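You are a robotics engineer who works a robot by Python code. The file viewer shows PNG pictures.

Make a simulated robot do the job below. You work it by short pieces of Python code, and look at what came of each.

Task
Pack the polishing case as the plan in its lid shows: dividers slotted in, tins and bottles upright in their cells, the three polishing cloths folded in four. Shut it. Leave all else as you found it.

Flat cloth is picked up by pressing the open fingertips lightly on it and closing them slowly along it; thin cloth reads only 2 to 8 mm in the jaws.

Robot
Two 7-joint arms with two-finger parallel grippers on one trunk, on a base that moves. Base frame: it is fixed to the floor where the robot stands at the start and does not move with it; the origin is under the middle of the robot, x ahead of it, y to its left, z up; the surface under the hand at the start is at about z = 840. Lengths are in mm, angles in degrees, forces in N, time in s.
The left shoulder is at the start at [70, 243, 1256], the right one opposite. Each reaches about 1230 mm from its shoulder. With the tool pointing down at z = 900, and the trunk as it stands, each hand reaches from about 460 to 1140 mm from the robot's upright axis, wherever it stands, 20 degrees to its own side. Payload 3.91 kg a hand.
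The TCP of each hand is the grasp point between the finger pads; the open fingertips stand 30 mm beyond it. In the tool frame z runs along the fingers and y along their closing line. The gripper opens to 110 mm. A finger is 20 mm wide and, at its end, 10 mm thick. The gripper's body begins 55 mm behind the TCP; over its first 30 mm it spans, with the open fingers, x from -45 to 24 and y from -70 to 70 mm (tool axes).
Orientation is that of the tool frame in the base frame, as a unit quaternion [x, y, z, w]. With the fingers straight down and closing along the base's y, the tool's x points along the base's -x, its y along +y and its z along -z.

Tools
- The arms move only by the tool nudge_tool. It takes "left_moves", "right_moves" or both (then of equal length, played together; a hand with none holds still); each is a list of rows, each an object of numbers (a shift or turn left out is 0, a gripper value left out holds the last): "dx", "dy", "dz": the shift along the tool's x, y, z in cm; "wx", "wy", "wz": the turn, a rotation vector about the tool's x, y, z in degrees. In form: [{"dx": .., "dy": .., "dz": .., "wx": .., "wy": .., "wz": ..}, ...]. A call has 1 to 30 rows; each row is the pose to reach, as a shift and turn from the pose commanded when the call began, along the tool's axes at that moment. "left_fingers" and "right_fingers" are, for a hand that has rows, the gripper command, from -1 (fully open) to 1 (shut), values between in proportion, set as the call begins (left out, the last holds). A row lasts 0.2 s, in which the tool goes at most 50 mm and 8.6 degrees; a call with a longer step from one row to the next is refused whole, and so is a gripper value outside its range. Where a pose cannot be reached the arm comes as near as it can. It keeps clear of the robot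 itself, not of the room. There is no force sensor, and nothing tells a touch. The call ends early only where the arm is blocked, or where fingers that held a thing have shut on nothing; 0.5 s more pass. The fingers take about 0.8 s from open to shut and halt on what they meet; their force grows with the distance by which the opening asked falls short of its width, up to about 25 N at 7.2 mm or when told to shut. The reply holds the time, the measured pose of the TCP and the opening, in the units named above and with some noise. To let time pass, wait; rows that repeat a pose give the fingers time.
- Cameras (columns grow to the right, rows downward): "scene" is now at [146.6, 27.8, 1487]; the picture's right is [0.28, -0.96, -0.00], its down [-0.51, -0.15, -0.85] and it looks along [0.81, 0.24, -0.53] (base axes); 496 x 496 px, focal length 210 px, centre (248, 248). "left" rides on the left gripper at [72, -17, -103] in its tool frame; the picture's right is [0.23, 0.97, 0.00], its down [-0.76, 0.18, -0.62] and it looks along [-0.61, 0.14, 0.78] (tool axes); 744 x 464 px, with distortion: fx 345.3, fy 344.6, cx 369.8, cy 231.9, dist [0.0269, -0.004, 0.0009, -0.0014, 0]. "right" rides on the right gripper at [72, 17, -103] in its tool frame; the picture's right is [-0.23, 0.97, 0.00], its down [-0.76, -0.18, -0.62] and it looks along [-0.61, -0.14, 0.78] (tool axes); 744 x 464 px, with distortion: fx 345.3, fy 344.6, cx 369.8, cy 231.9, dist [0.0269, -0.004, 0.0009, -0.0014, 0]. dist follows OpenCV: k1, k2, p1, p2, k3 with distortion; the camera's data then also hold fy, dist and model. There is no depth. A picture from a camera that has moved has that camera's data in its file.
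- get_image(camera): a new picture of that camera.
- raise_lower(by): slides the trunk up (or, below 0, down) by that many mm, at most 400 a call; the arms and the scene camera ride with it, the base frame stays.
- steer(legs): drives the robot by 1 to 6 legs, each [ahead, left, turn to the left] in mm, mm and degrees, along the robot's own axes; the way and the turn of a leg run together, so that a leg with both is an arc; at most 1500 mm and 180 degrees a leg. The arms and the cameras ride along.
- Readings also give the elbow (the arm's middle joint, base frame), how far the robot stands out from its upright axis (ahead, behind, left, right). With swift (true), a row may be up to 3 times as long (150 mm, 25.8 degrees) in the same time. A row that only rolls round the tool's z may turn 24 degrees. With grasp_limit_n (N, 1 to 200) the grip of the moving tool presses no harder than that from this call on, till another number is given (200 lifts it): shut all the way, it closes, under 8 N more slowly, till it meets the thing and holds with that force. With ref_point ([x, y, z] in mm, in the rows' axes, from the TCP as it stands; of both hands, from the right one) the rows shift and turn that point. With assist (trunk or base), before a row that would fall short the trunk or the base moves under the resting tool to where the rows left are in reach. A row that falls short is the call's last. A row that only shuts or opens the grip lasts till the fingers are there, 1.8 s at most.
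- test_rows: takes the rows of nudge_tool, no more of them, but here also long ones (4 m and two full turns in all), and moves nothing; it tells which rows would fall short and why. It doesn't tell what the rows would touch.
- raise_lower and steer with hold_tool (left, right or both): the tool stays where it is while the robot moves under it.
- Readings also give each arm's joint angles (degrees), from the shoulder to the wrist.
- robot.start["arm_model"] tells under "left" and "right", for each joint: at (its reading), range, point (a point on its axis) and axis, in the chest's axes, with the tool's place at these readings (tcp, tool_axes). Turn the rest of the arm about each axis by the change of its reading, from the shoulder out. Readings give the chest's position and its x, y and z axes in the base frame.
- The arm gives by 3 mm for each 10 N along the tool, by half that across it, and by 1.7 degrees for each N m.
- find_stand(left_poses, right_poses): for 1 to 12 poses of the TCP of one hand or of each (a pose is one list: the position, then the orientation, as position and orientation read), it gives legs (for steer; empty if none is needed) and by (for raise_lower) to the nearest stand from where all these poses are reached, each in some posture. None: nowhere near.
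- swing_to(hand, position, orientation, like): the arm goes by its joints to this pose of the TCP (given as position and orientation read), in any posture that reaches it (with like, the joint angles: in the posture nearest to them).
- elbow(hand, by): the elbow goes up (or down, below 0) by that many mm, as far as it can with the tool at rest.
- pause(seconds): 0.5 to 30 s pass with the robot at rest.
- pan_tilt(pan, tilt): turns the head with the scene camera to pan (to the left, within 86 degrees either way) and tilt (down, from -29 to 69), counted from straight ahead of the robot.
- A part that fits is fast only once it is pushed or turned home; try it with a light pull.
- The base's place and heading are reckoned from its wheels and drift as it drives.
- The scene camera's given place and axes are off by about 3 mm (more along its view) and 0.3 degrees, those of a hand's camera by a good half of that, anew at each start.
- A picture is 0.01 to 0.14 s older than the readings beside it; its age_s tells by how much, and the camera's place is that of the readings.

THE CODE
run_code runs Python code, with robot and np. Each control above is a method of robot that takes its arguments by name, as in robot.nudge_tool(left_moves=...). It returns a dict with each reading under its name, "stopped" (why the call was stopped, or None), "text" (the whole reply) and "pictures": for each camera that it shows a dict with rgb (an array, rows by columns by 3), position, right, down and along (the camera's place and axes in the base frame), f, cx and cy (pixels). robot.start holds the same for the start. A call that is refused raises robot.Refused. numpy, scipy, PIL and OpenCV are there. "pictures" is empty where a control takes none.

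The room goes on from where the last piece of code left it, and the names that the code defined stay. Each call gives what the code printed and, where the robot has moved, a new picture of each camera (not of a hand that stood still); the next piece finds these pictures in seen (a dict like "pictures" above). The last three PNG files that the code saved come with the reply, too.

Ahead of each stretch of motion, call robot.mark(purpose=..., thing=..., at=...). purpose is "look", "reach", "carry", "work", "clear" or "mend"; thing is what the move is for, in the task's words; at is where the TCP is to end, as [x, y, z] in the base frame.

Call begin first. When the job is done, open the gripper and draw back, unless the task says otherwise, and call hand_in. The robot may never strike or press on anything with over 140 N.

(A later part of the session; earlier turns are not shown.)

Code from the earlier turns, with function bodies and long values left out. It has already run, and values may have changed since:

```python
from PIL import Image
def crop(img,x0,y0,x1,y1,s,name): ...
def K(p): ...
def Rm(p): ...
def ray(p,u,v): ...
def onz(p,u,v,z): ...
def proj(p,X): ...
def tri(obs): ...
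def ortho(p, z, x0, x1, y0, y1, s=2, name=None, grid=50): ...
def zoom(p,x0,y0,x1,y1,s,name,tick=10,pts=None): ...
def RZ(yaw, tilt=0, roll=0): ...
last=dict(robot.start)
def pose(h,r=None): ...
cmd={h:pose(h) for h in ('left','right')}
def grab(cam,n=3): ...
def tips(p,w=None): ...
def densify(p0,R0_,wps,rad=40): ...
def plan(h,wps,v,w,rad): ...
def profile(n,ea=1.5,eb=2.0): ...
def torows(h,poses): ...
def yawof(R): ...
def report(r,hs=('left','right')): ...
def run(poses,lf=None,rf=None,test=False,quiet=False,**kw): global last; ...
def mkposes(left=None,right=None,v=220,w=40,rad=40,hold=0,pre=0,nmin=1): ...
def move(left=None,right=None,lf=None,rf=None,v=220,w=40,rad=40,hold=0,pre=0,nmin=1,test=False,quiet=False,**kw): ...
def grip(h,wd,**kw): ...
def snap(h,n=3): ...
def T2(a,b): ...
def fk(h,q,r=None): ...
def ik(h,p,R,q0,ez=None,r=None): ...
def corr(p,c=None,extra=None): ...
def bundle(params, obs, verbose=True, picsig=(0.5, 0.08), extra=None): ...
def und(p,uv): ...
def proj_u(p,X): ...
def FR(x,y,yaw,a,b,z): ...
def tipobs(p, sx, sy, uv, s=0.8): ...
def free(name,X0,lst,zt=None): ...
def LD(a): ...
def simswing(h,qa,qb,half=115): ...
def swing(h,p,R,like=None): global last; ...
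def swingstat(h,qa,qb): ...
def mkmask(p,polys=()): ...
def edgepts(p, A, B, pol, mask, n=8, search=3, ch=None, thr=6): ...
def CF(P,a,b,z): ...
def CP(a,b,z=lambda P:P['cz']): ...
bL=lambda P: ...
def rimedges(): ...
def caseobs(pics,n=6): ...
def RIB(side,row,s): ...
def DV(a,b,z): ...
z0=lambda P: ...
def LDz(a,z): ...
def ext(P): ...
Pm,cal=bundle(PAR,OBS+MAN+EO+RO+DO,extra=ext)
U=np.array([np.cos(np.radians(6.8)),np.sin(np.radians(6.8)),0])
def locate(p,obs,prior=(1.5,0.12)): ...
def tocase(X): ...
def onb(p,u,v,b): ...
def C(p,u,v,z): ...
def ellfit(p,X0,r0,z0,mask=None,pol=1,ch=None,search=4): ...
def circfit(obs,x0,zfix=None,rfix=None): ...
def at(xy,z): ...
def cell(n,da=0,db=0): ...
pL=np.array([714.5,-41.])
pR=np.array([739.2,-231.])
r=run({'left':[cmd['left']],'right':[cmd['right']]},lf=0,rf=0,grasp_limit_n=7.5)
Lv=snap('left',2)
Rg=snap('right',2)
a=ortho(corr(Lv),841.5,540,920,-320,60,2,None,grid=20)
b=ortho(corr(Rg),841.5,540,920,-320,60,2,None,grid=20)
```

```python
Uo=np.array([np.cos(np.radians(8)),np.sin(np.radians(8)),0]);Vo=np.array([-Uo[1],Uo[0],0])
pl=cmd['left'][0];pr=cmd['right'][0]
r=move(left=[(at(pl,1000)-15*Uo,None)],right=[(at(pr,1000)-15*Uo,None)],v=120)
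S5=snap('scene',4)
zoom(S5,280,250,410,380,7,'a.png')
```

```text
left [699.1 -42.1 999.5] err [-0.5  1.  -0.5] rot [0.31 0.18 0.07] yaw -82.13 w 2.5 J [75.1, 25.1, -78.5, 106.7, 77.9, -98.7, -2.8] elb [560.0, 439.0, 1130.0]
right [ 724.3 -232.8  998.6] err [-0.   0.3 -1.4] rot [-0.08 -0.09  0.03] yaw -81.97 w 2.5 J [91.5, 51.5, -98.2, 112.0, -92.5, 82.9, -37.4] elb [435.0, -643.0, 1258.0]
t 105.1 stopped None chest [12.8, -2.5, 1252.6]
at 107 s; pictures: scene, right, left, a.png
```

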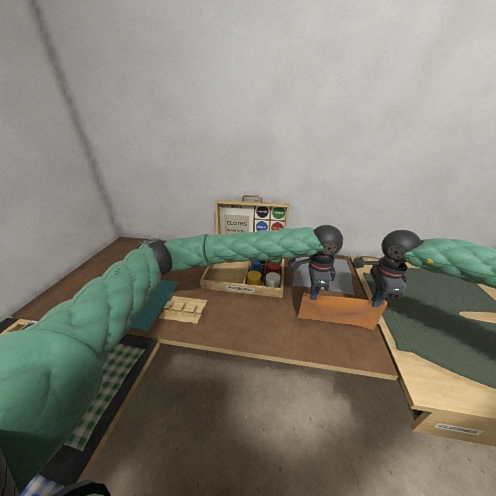

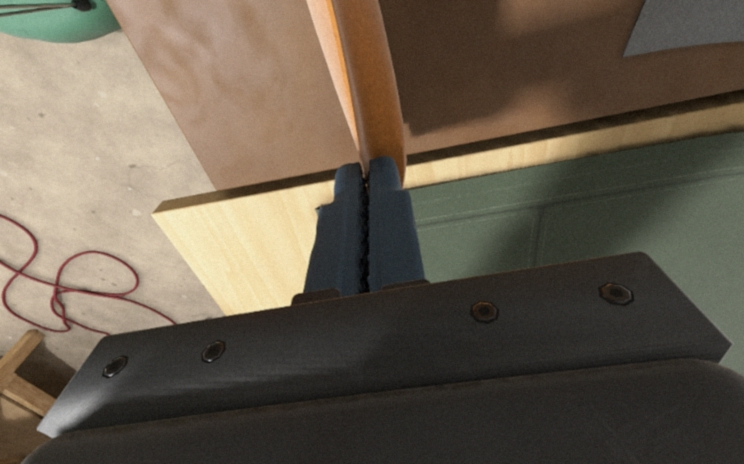

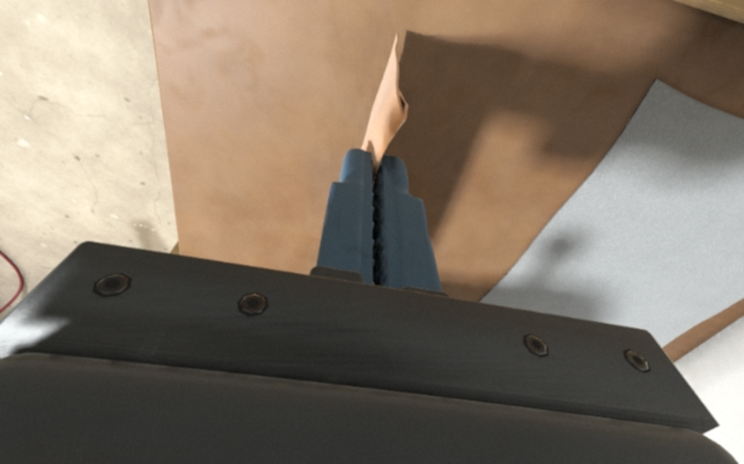

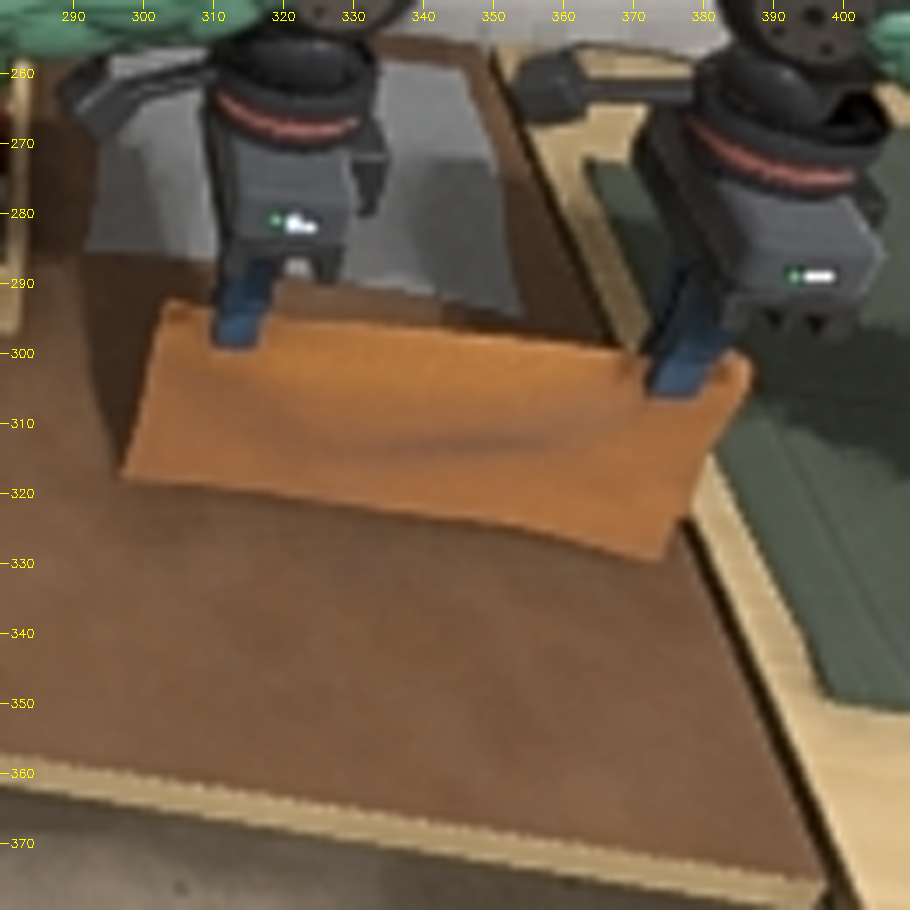

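```python
def tipw(tip,R,rad=None):
    w=(np.array(tip,float)-R.apply([0,0,30.]),R)
    return w if rad is None else w+(rad,)
def tipof(h): return cmd[h][0]+cmd[h][1].apply([0,0,30.])
W={}
for h in ('left','right'):
    t=tipof(h)
    W[h]=[tipw(at(t,948)+14*Uo,RZ(-82,0,-3),30),tipw(at(t,866)+112*Uo,RZ(-82,0,-17),20),tipw(at(t,851)+130*Uo,RZ(-82,0,-20))]
move(left=W['left'],right=W['right'],test=True)
robot.mark(purpose='work',thing='orange polishing cloth: lay down folded in half',at=list(W['left'][-1][0]))
r=move(left=W['left'],right=W['right'],v=90)
S6=snap('scene',4)
zoom(S6,280,250,410,380,7,'a.png')
```

```text
6 rows: every row is in reach
left [838.1 -22.9 878.7] err [-0.4  0.7 -0.5] rot [-0.26  0.07 -0.13] yaw -82.22 w 2.5 J [69.8, 17.5, -77.8, 73.4, 87.3, -98.7, -27.0] elb [567.0, 370.0, 1082.0]
right [ 863.8 -214.1  878.5] err [ 0.6 -0.5 -0.7] rot [ 0.06 -0.07 -0.18] yaw -82.16 w 2.5 J [83.4, 33.3, -100.0, 75.8, -81.1, 91.3, -55.8] elb [538.0, -509.0, 1196.0]
t 110.5 stopped None chest [15.1, -1.8, 1255.2]
at 111 s; pictures: scene, right, left, a.png
```

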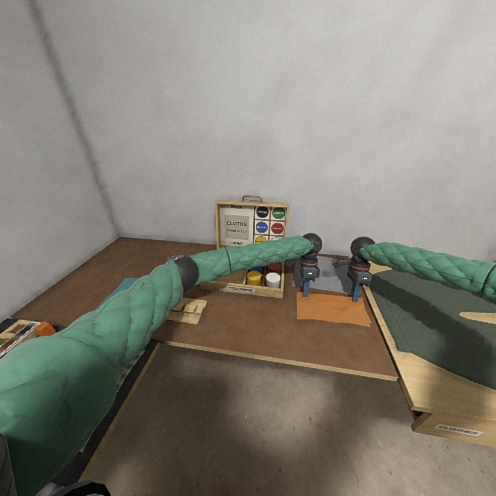

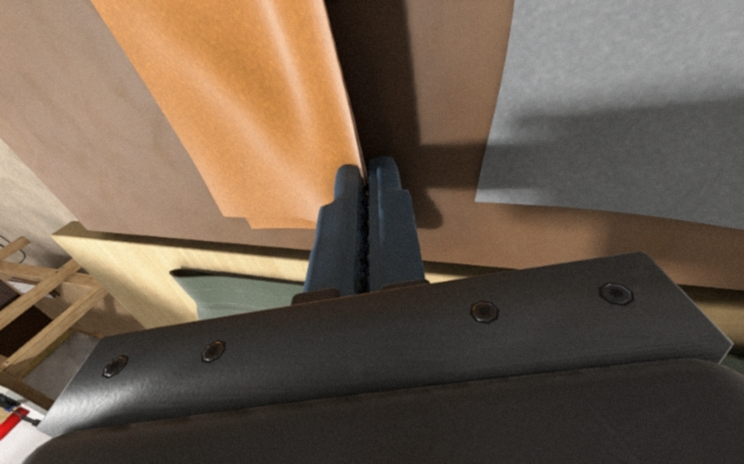

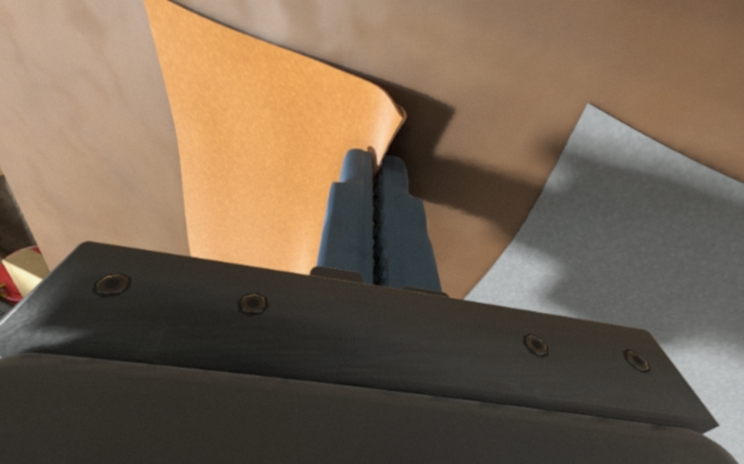

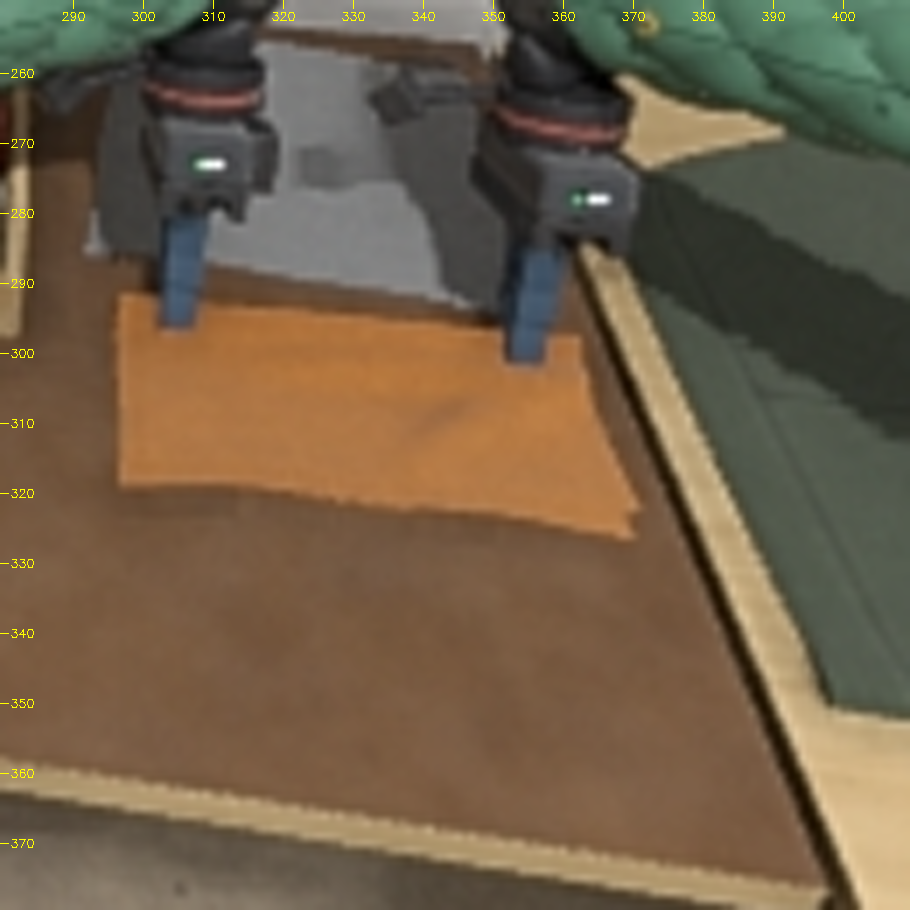

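```python
robot.mark(purpose='clear',thing='orange polishing cloth',at=[790,-120,990])
r=run({h:[(cmd[h][0]+[0,0,1.5],cmd[h][1])]*2 for h in ('left','right')},lf=26,rf=26,grasp_limit_n=200,quiet=True)
pl=cmd['left'][0];pr=cmd['right'][0]
WL=[(pl+12*Uo+[0,0,45],None,15),([825,-50,975],RZ(-60),30),([790,-120,985],RZ(8))]
WR=[(pr+12*Uo+[0,0,45],None,15),([930,-230,990],RZ(-85),40),([1025,-200,1000],RZ(-88))]
move(left=WL,right=WR,test=True)
r=move(left=WL,right=WR,v=160,w=42)
Lw=snap('left',2);S7=snap('scene',4);Rh=snap('right',2)
ortho(corr(Lw),843,680,920,-300,60,3,'a.png',grid=20);
ortho(corr(S7),843,680,920,-300,60,3,'b.png',grid=20);
```

```text
15 rows: every row is in reach
left [ 789.7 -119.7  985.1] err [-0.3  0.3  0.1] rot [0.1  0.24 0.14] yaw 8.14 w 25.6 J [72.3, 13.7, -73.9, 88.8, 71.8, -100.6, 78.9] elb [582.0, 336.0, 1103.0]
right [1024.6 -201.5 1000.5] err [-0.4 -1.5  0.5] rot [ 0.09 -0.24 -0.06] yaw -88.06 w 25.6 J [89.7, 25.5, -95.9, 59.0, -87.6, 84.0, -58.5] elb [574.0, -442.0, 1248.0]
t 114.9 stopped None chest [15.3, -2.1, 1254.0]
at 115 s; pictures: scene, right, left, a.png, b.png
```

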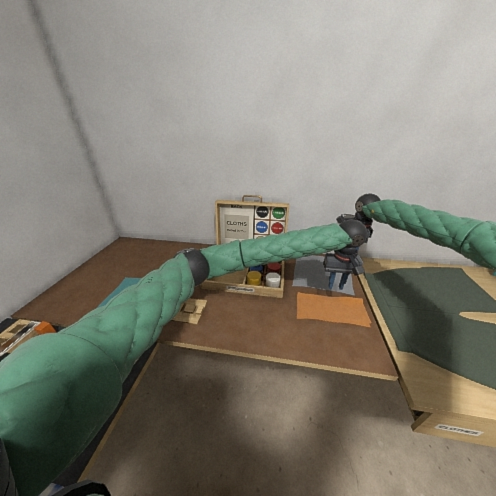

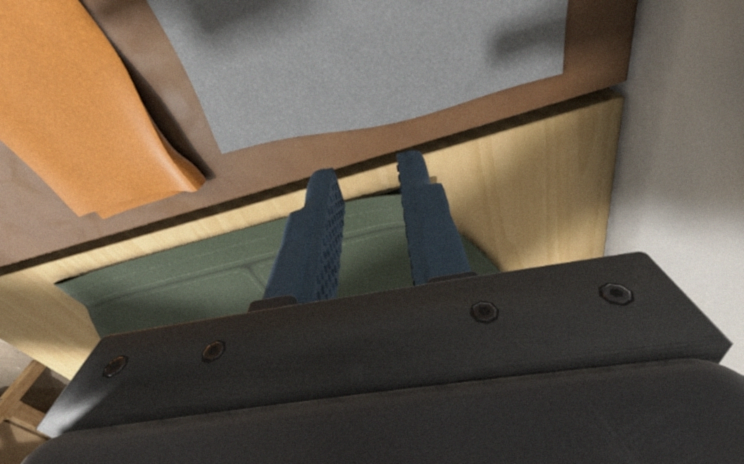

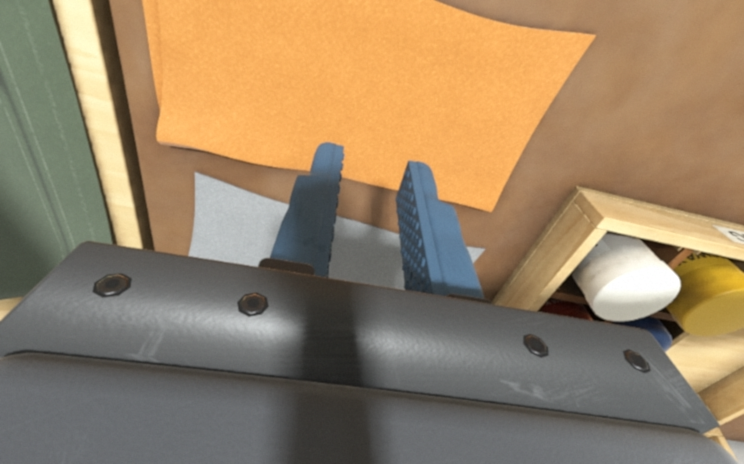

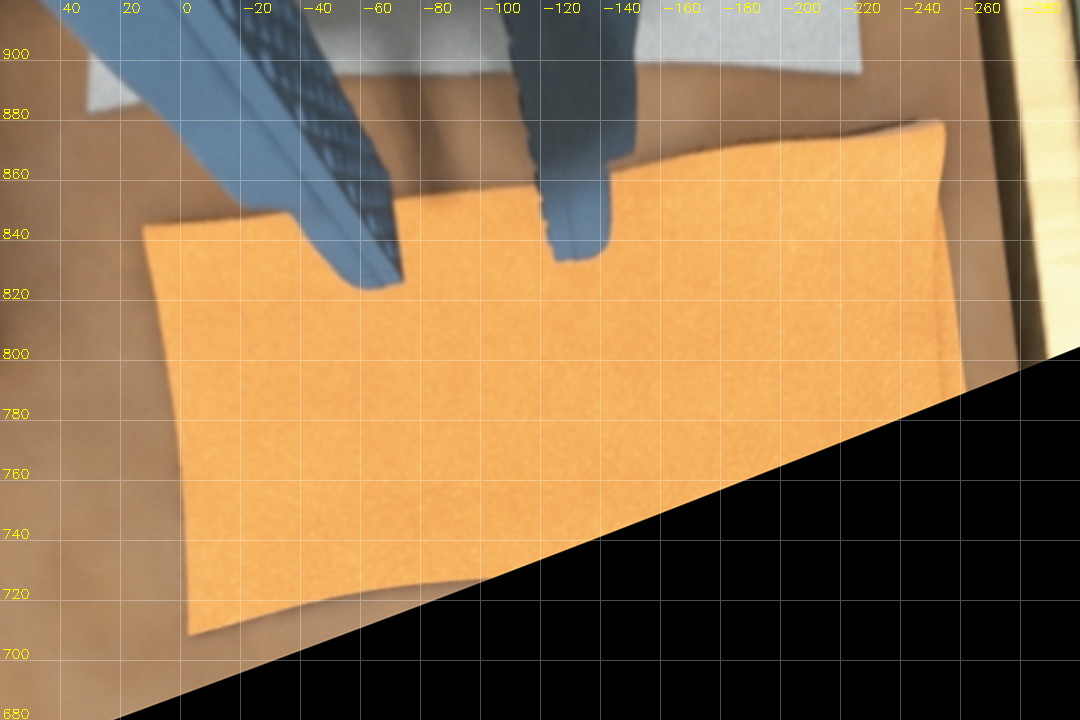

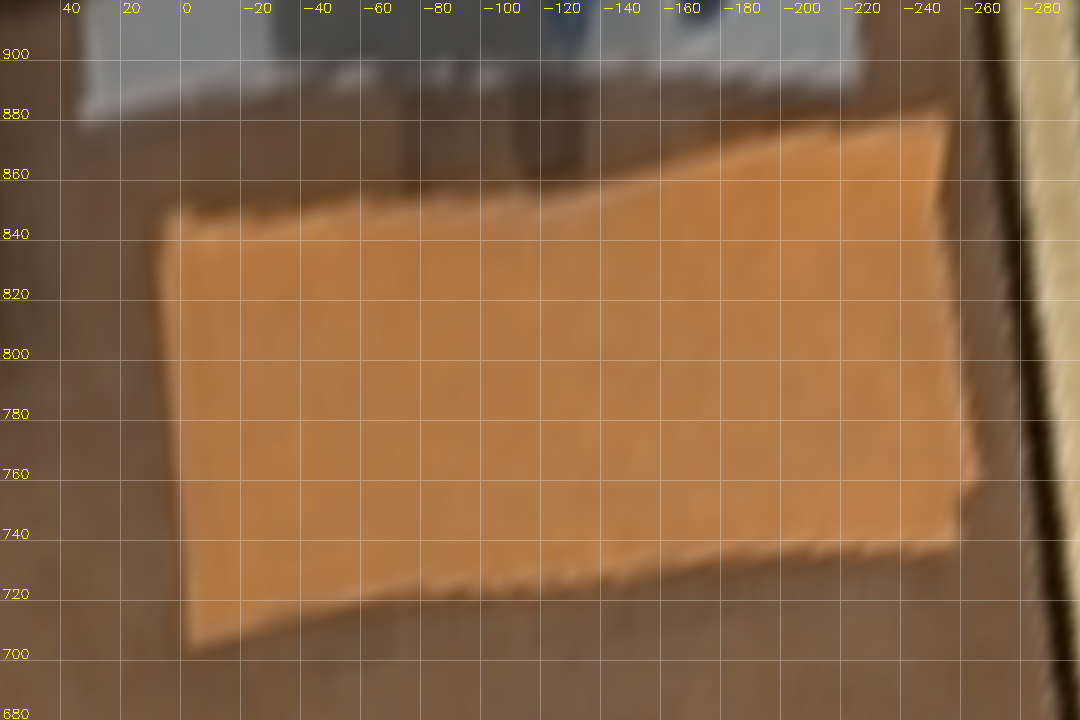

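```python
c2=np.array([797.5,-127.5])
robot.mark(purpose='reach',thing='orange polishing cloth',at=list(at(c2,871)))
r=move(left=[(at(c2,930),RZ(6.5),30),(at(c2,871),None)],lf=60,v=100)
Lx=snap('left',2)
robot.mark(purpose='work',thing='orange polishing cloth: pinch and fold in four',at=list(at(c2,871)))
r=grip('left',0,grasp_limit_n=7.5)
Ly=snap('left',2);S8=snap('scene',4);Ri=snap('right',2)
ortho(corr(Ly),843,680,920,-300,60,3,'a.png',grid=20);
zoom(S8,280,270,390,340,8,'b.png')
```

```text
left [ 796.8 -126.8  872.2] err [-0.7  0.7  1.2] rot [-0.11 -0.01 -0.08] yaw 6.42 w 59.4 J [67.5, 12.7, -78.6, 83.9, 66.9, -93.0, 74.7] elb [567.0, 326.0, 1057.0]
t 116.9 stopped None chest [14.9, -2.0, 1255.1]
left [ 797.3 -127.2  872.1] err [-0.2  0.3  1.1] rot [ 0.12 -0.11 -0.08] yaw 6.42 w 14.0 J [67.5, 12.7, -78.6, 83.8, 66.7, -93.1, 74.6] elb [568.0, 325.0, 1057.0]
t 121.0 stopped None chest [15.0, -2.2, 1254.9]
at 121 s; pictures: scene, left, a.png, b.png
```

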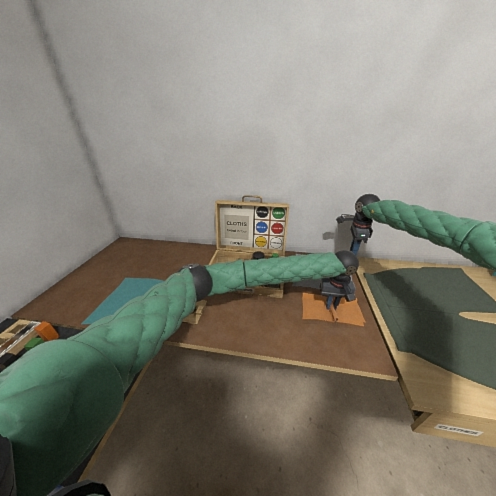

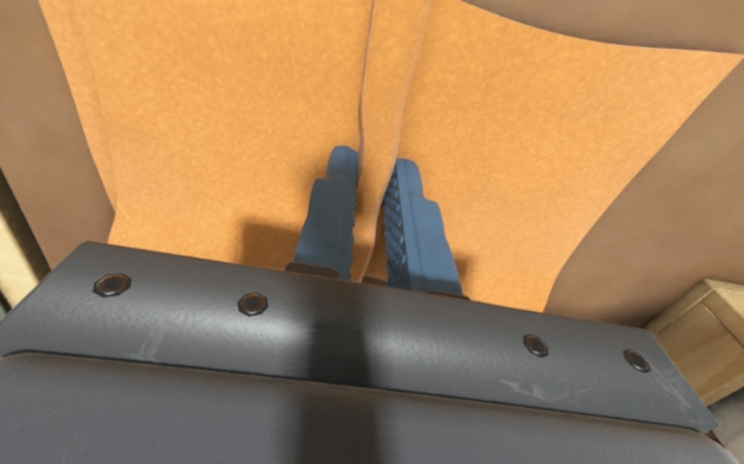

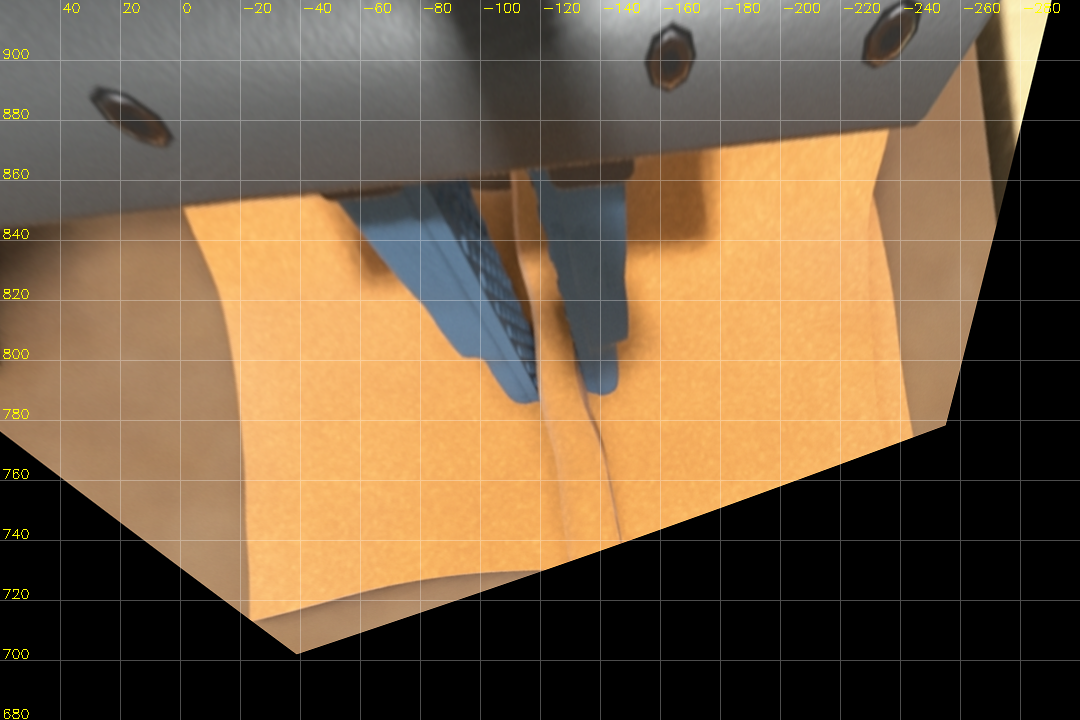

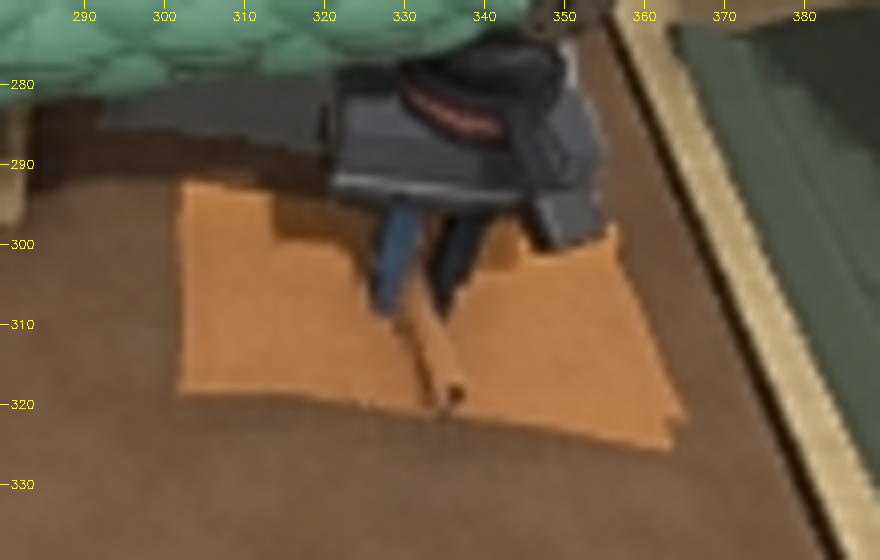

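```python
r=grip('left',0,grasp_limit_n=15)
Lz=snap('left',2)
```

```text
left [ 797.3 -127.5  872.1] err [-0.2  0.   1.1] rot [ 0.01 -0.11 -0.08] yaw 6.42 w 12.6 J [67.5, 12.6, -78.6, 83.8, 66.7, -93.0, 74.6] elb [568.0, 325.0, 1057.0]
t 121.4 stopped None chest [14.9, -2.1, 1254.9]
at 121 s; pictures: scene
```

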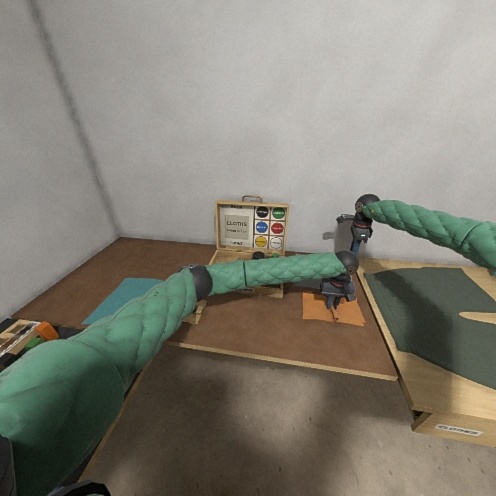

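```python
robot.mark(purpose='carry',thing='orange polishing cloth',at=[850,328,888])
p=cmd['left'][0]
r=move(left=[(at(p,990),None,30),(at(p,1040)+[0,15,0],RZ(0))],v=120)
LA=snap('left',2);S9=snap('scene',4)
zoom(S9,290,230,400,340,8,'a.png')
```

```text
left [ 796.9 -111.9 1040.4] err [-0.6  0.6  0.4] rot [ 0.23 -0.11  0.34] yaw 0.34 w 9.4 J [75.7, 14.1, -72.5, 89.0, 74.7, -103.1, 71.2] elb [590.0, 340.0, 1135.0]
t 123.5 stopped None chest [15.6, -1.9, 1255.0]
at 125 s; pictures: scene, left, a.png
```

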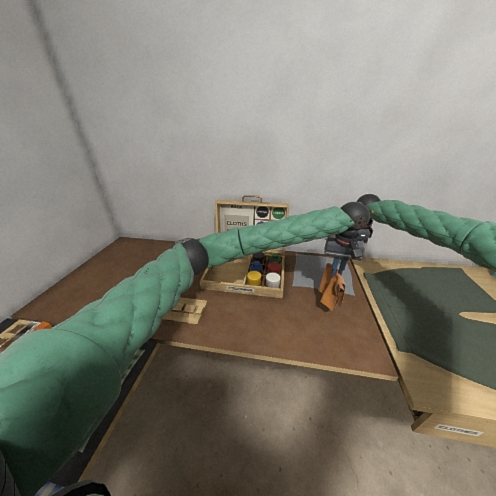

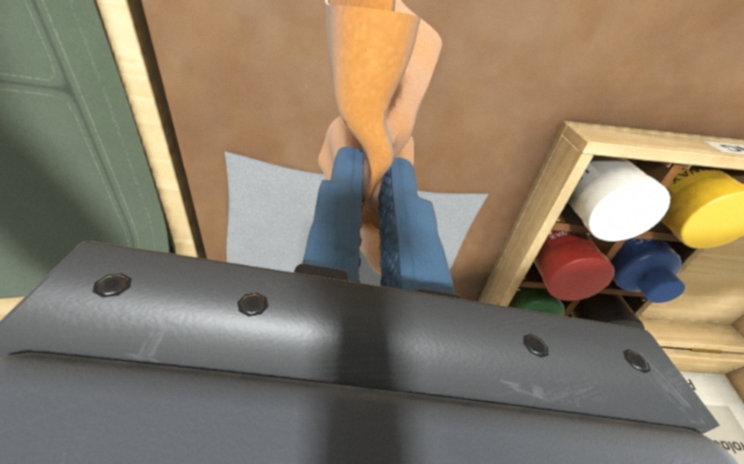

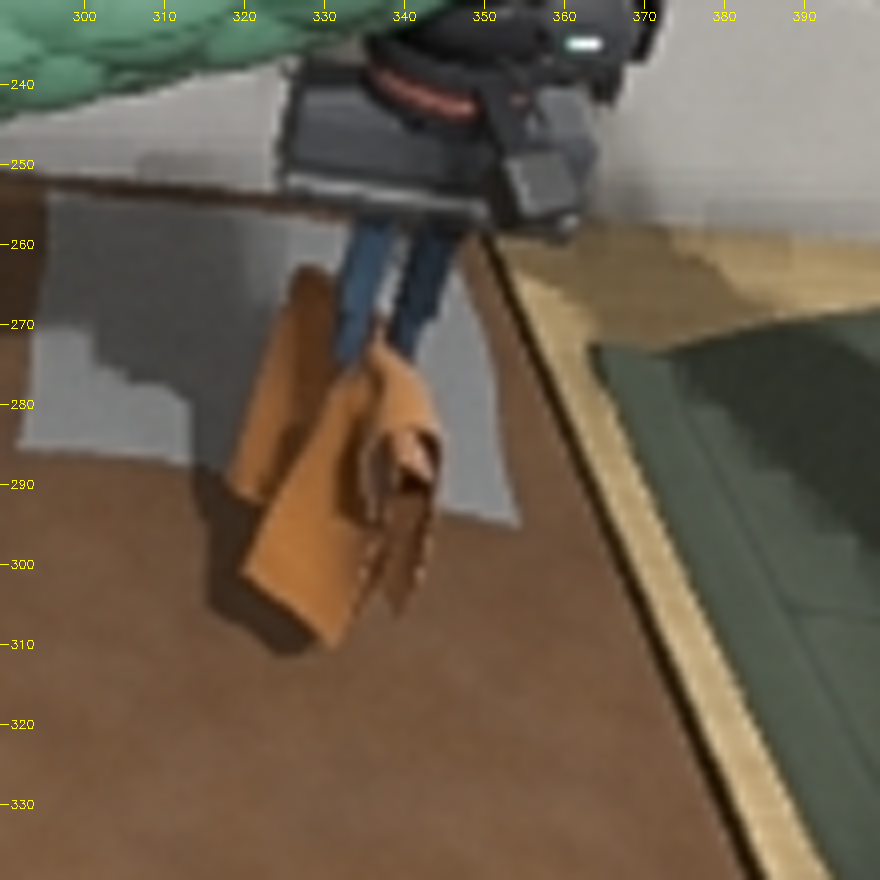

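```python
BC=Pm['hw']+Pm['tm']+Pm['wl']/2;print(BC)
tg=CF(Pm,55,BC,0)
p=cmd['left'][0]
W=[([815,0,1090],RZ(-20),60),(at(tg,1090)+[-10,-30,0],RZ(-83.2),40),(at(tg,1025),None)]
move(left=W,test=True)
r=move(left=W,v=170,w=38)
LB=snap('left',2);SA=snap('scene',4)
zoom(SA,195,200,295,300,9,'a.png')
```

```text
171.7321251524703
14 rows: every row is in reach
left [ 947.9  340.4 1025.3] err [-0.3  0.1  0.3] rot [ 0.01 -0.16  0.17] yaw -83.03 w 8.6 J [80.6, 41.8, -77.0, 75.5, 80.9, -93.9, -50.4] elb [493.0, 576.0, 1193.0]
t 129.1 stopped None chest [15.6, 1.4, 1254.5]
at 129 s; pictures: scene, left, a.png
```

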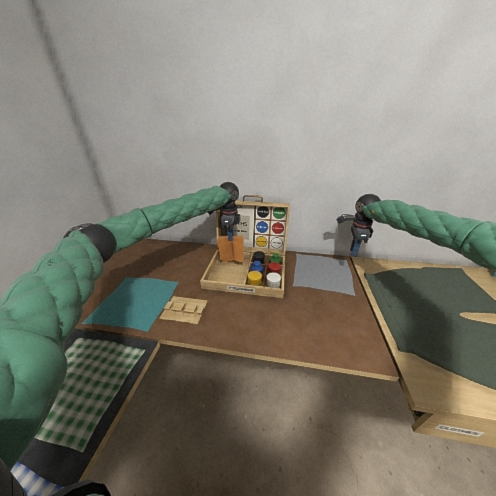

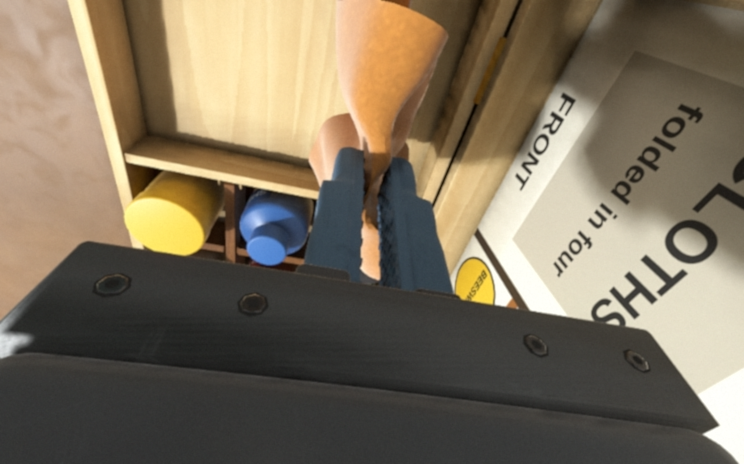

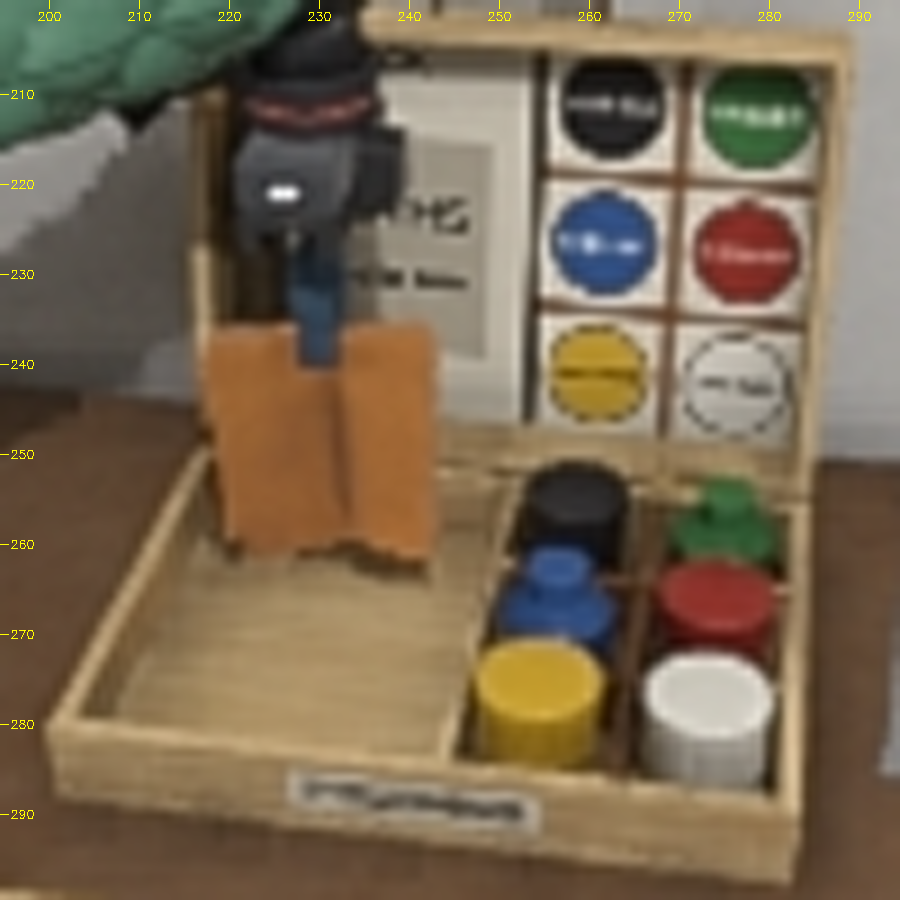

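```python
def laycase(z0,a0=62,run_=120,L=113,b=None):
    b=BC if b is None else b
    return [tipw(CF(Pm,a0,b,z0+L+6),RZ(-83.2),15),tipw(CF(Pm,a0-12,b,z0+L-8),RZ(-83.2,0,2),20),tipw(CF(Pm,a0-run_+16,b,z0+28),RZ(-83.2,0,17),20),tipw(CF(Pm,a0-run_,b,z0+14),RZ(-83.2,0,20))]
W=laycase(848.3)
move(left=W,test=True)
r=move(left=W,v=85)
LC=snap('left',2);SB=snap('scene',4)
zoom(SB,195,220,275,300,10,'a.png')
```

```text
6 rows: every row is in reach
left [825.6 326.  890.4] err [-0.2  0.3 -0.1] rot [-0.14 -0.    0.09] yaw -83.06 w 9.0 J [67.7, 54.5, -79.9, 103.0, 58.2, -73.4, -31.8] elb [390.0, 662.0, 1132.0]
t 132.2 stopped None chest [14.0, 2.0, 1256.0]
at 132 s; pictures: scene, left, a.png
```

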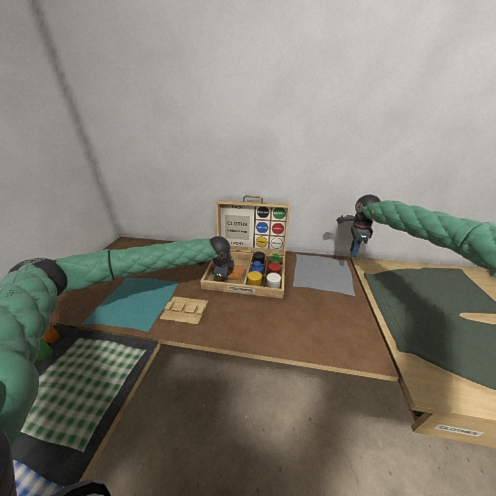

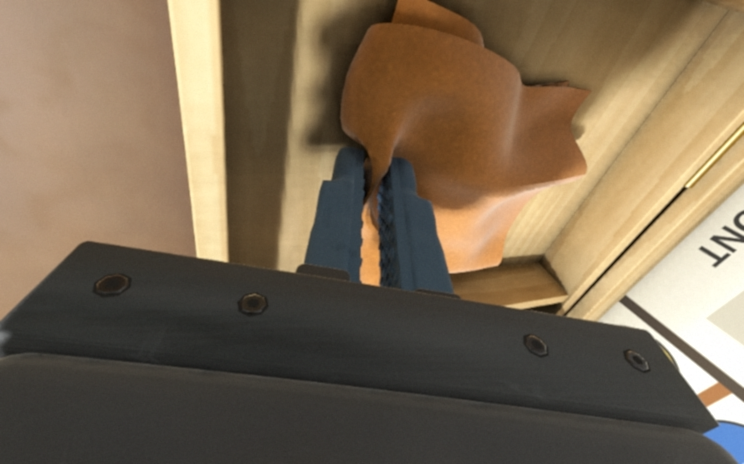

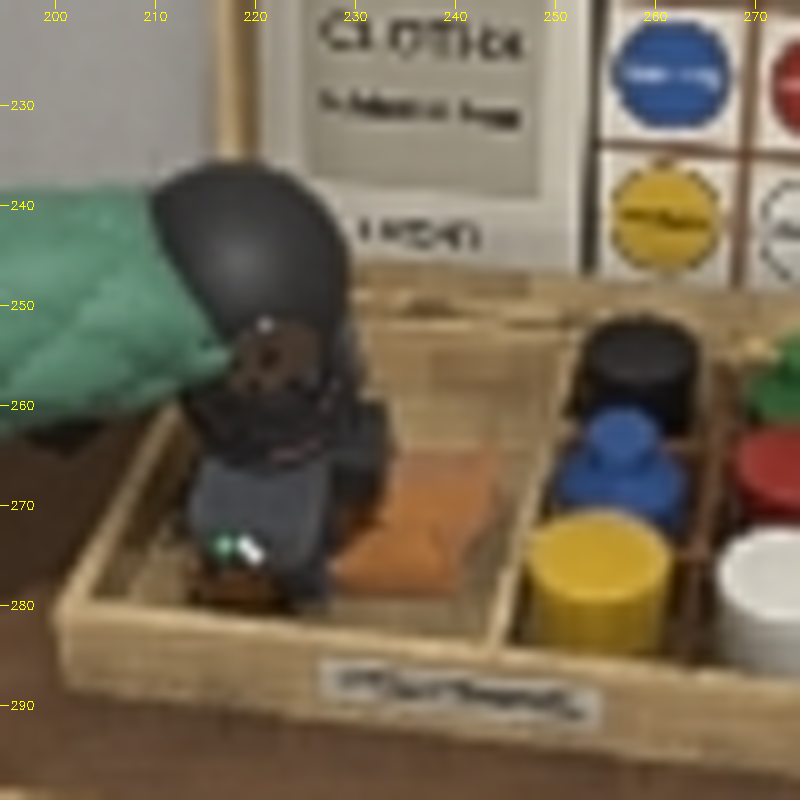

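```python
robot.mark(purpose='clear',thing='orange polishing cloth',at=list(CF(Pm,-10,BC-20,1020)))
r=run({'left':[(cmd['left'][0]+[0,0,1.5],cmd['left'][1])]*2},lf=32,grasp_limit_n=200,quiet=True)
p=cmd['left'][0]
r=move(left=[(p-12*U+[0,0,45],None,15),(CF(Pm,-30,BC+10,1010),RZ(-84))],v=160)
LD_=snap('left',3);SC=snap('scene',4)
zoom(SC,195,220,275,300,10,'a.png')
ortho(corr(LD_),856,760,1040,220,450,4,'b.png',grid=20);
```

```text
left [ 861.7  340.5 1010.9] err [-0.9  0.3  0.9] rot [-0.24 -0.09 -0.16] yaw -84.16 w 32.0 J [77.4, 49.5, -76.3, 90.7, 81.4, -93.4, -44.3] elb [441.0, 631.0, 1181.0]
t 134.7 stopped None chest [14.7, 1.9, 1254.6]
at 135 s; pictures: scene, left, a.png, b.png
```

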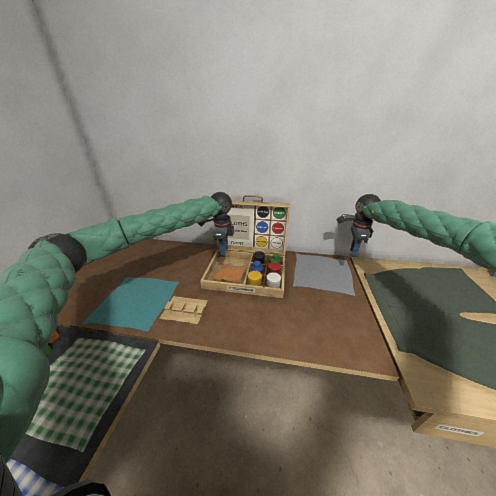

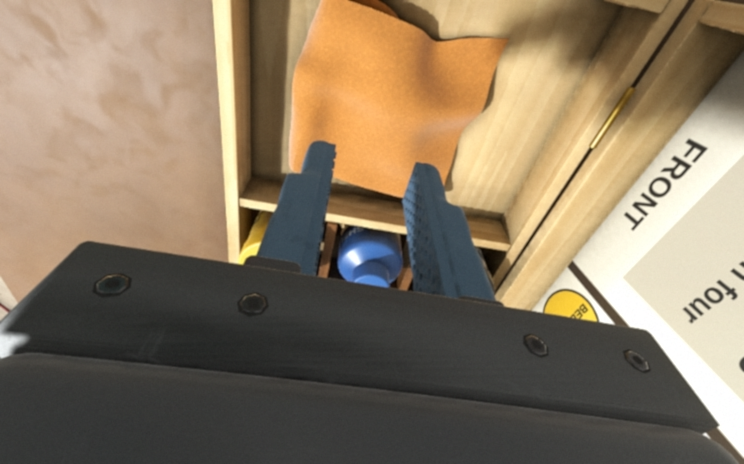

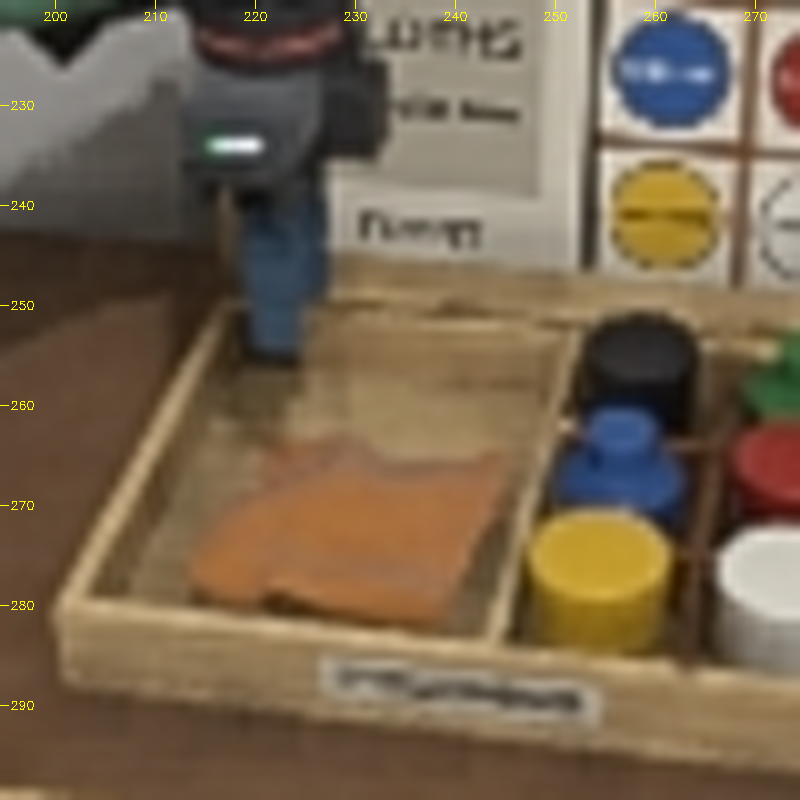

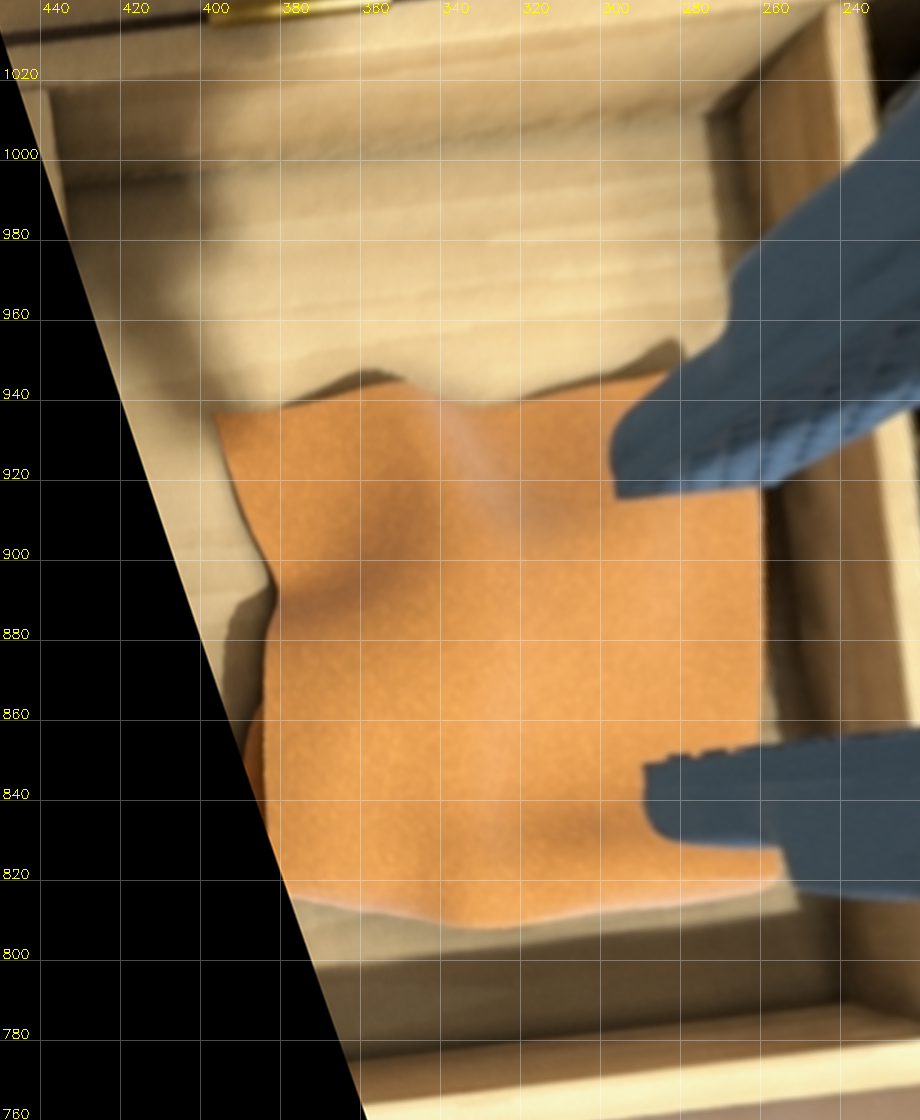

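```python
a=ortho(corr(Rh),841.5,860,1230,-300,100,2,None,grid=20);b=ortho(corr(SC),841.5,860,1230,-300,100,2,None,grid=20)
Image.fromarray(np.hstack([a,b])).save('a.png')
print(onz(corr(Rh),222,153,841.5),onz(corr(Rh),563,73,841.5))
for yl in (-88,):
    r=move(left=[([900,150,1020],RZ(yl)),([1020,-2,990],None),([1020,-2,870],None),([1020,-2,1000],None),([900,-5,878],RZ(yl,0,20))],right=[([1028,-195,990],RZ(yl)),([1028,-195,990],None),([1028,-195,870],None),([1028,-195,1000],None),([908,-198,878],RZ(yl,0,20))],test=True)
q,e,el=ik('left',np.array([1020,-2,870]),RZ(-88),np.array(last['left_joint angles']),1100);print(q,e,el,fk('left',q)[2].round())
```

```text
[ 898.28497338 -226.9497333   841.5       ] [1162.10198098 -216.85104367  841.5       ]
19 rows: every row is in reach
[ 73.   6. -73.  43.  67. -87. -52.] 0.0 [ 595.  260. 1100.] [[  76.  155. 1255.]
 [  76.  242. 1255.]
 [ 230.  259. 1207.]
 [ 596.  263. 1105.]
 [ 746.  200. 1083.]
 [1024.    6. 1068.]
 [1025.    6. 1013.]]
at 135 s; pictures: scene, a.png
```

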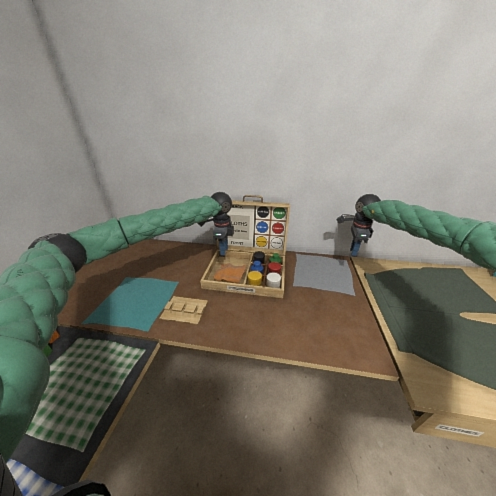

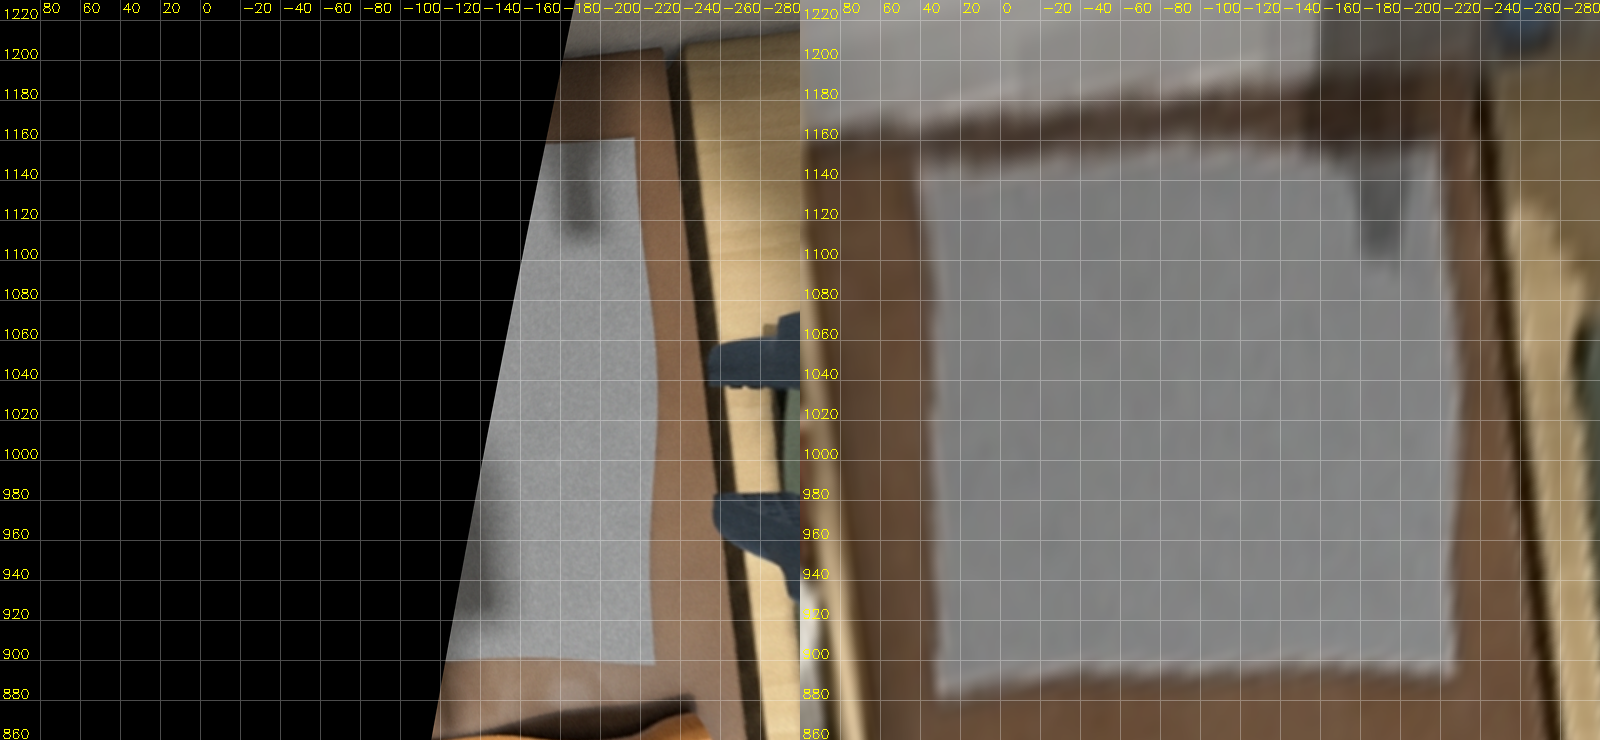

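```python
pL=np.array([1021.3,-2.5]);pR=np.array([1030.,-194.])
robot.mark(purpose='reach',thing='grey polishing cloth',at=list(at(pL,870.5)))
WL=[([930,60,1010],RZ(-87.4),80),(at(pL,975),None,40),(at(pL,925),None)]
WR=[(at(pR,925),RZ(-87.4))]
r=move(left=WL,right=WR,lf=56,rf=56,v=190)
LE=snap('left',2);Rj=snap('right',2)
a=ortho(corr(LE),841.5,860,1230,-300,100,2,None,grid=20);b=ortho(corr(Rj),841.5,860,1230,-300,100,2,None,grid=20)
Image.fromarray(np.hstack([a,b])).save('a.png')
```

```text
left [1021.3   -4.2  925.2] err [ 0.  -1.7  0.2] rot [0.24 0.09 0.15] yaw -87.24 w 55.8 J [78.8, 8.7, -81.4, 49.1, 76.6, -87.5, -47.4] elb [601.0, 288.0, 1156.0]
right [1029.8 -196.2  925. ] err [-0.2 -2.2  0. ] rot [ 0.    0.   -0.17] yaw -87.57 w 55.4 J [85.4, 23.6, -96.7, 55.6, -89.1, 79.9, -60.2] elb [578.0, -426.0, 1210.0]
t 137.9 stopped None chest [16.4, -1.6, 1254.8]
at 138 s; pictures: scene, right, left, a.png
```

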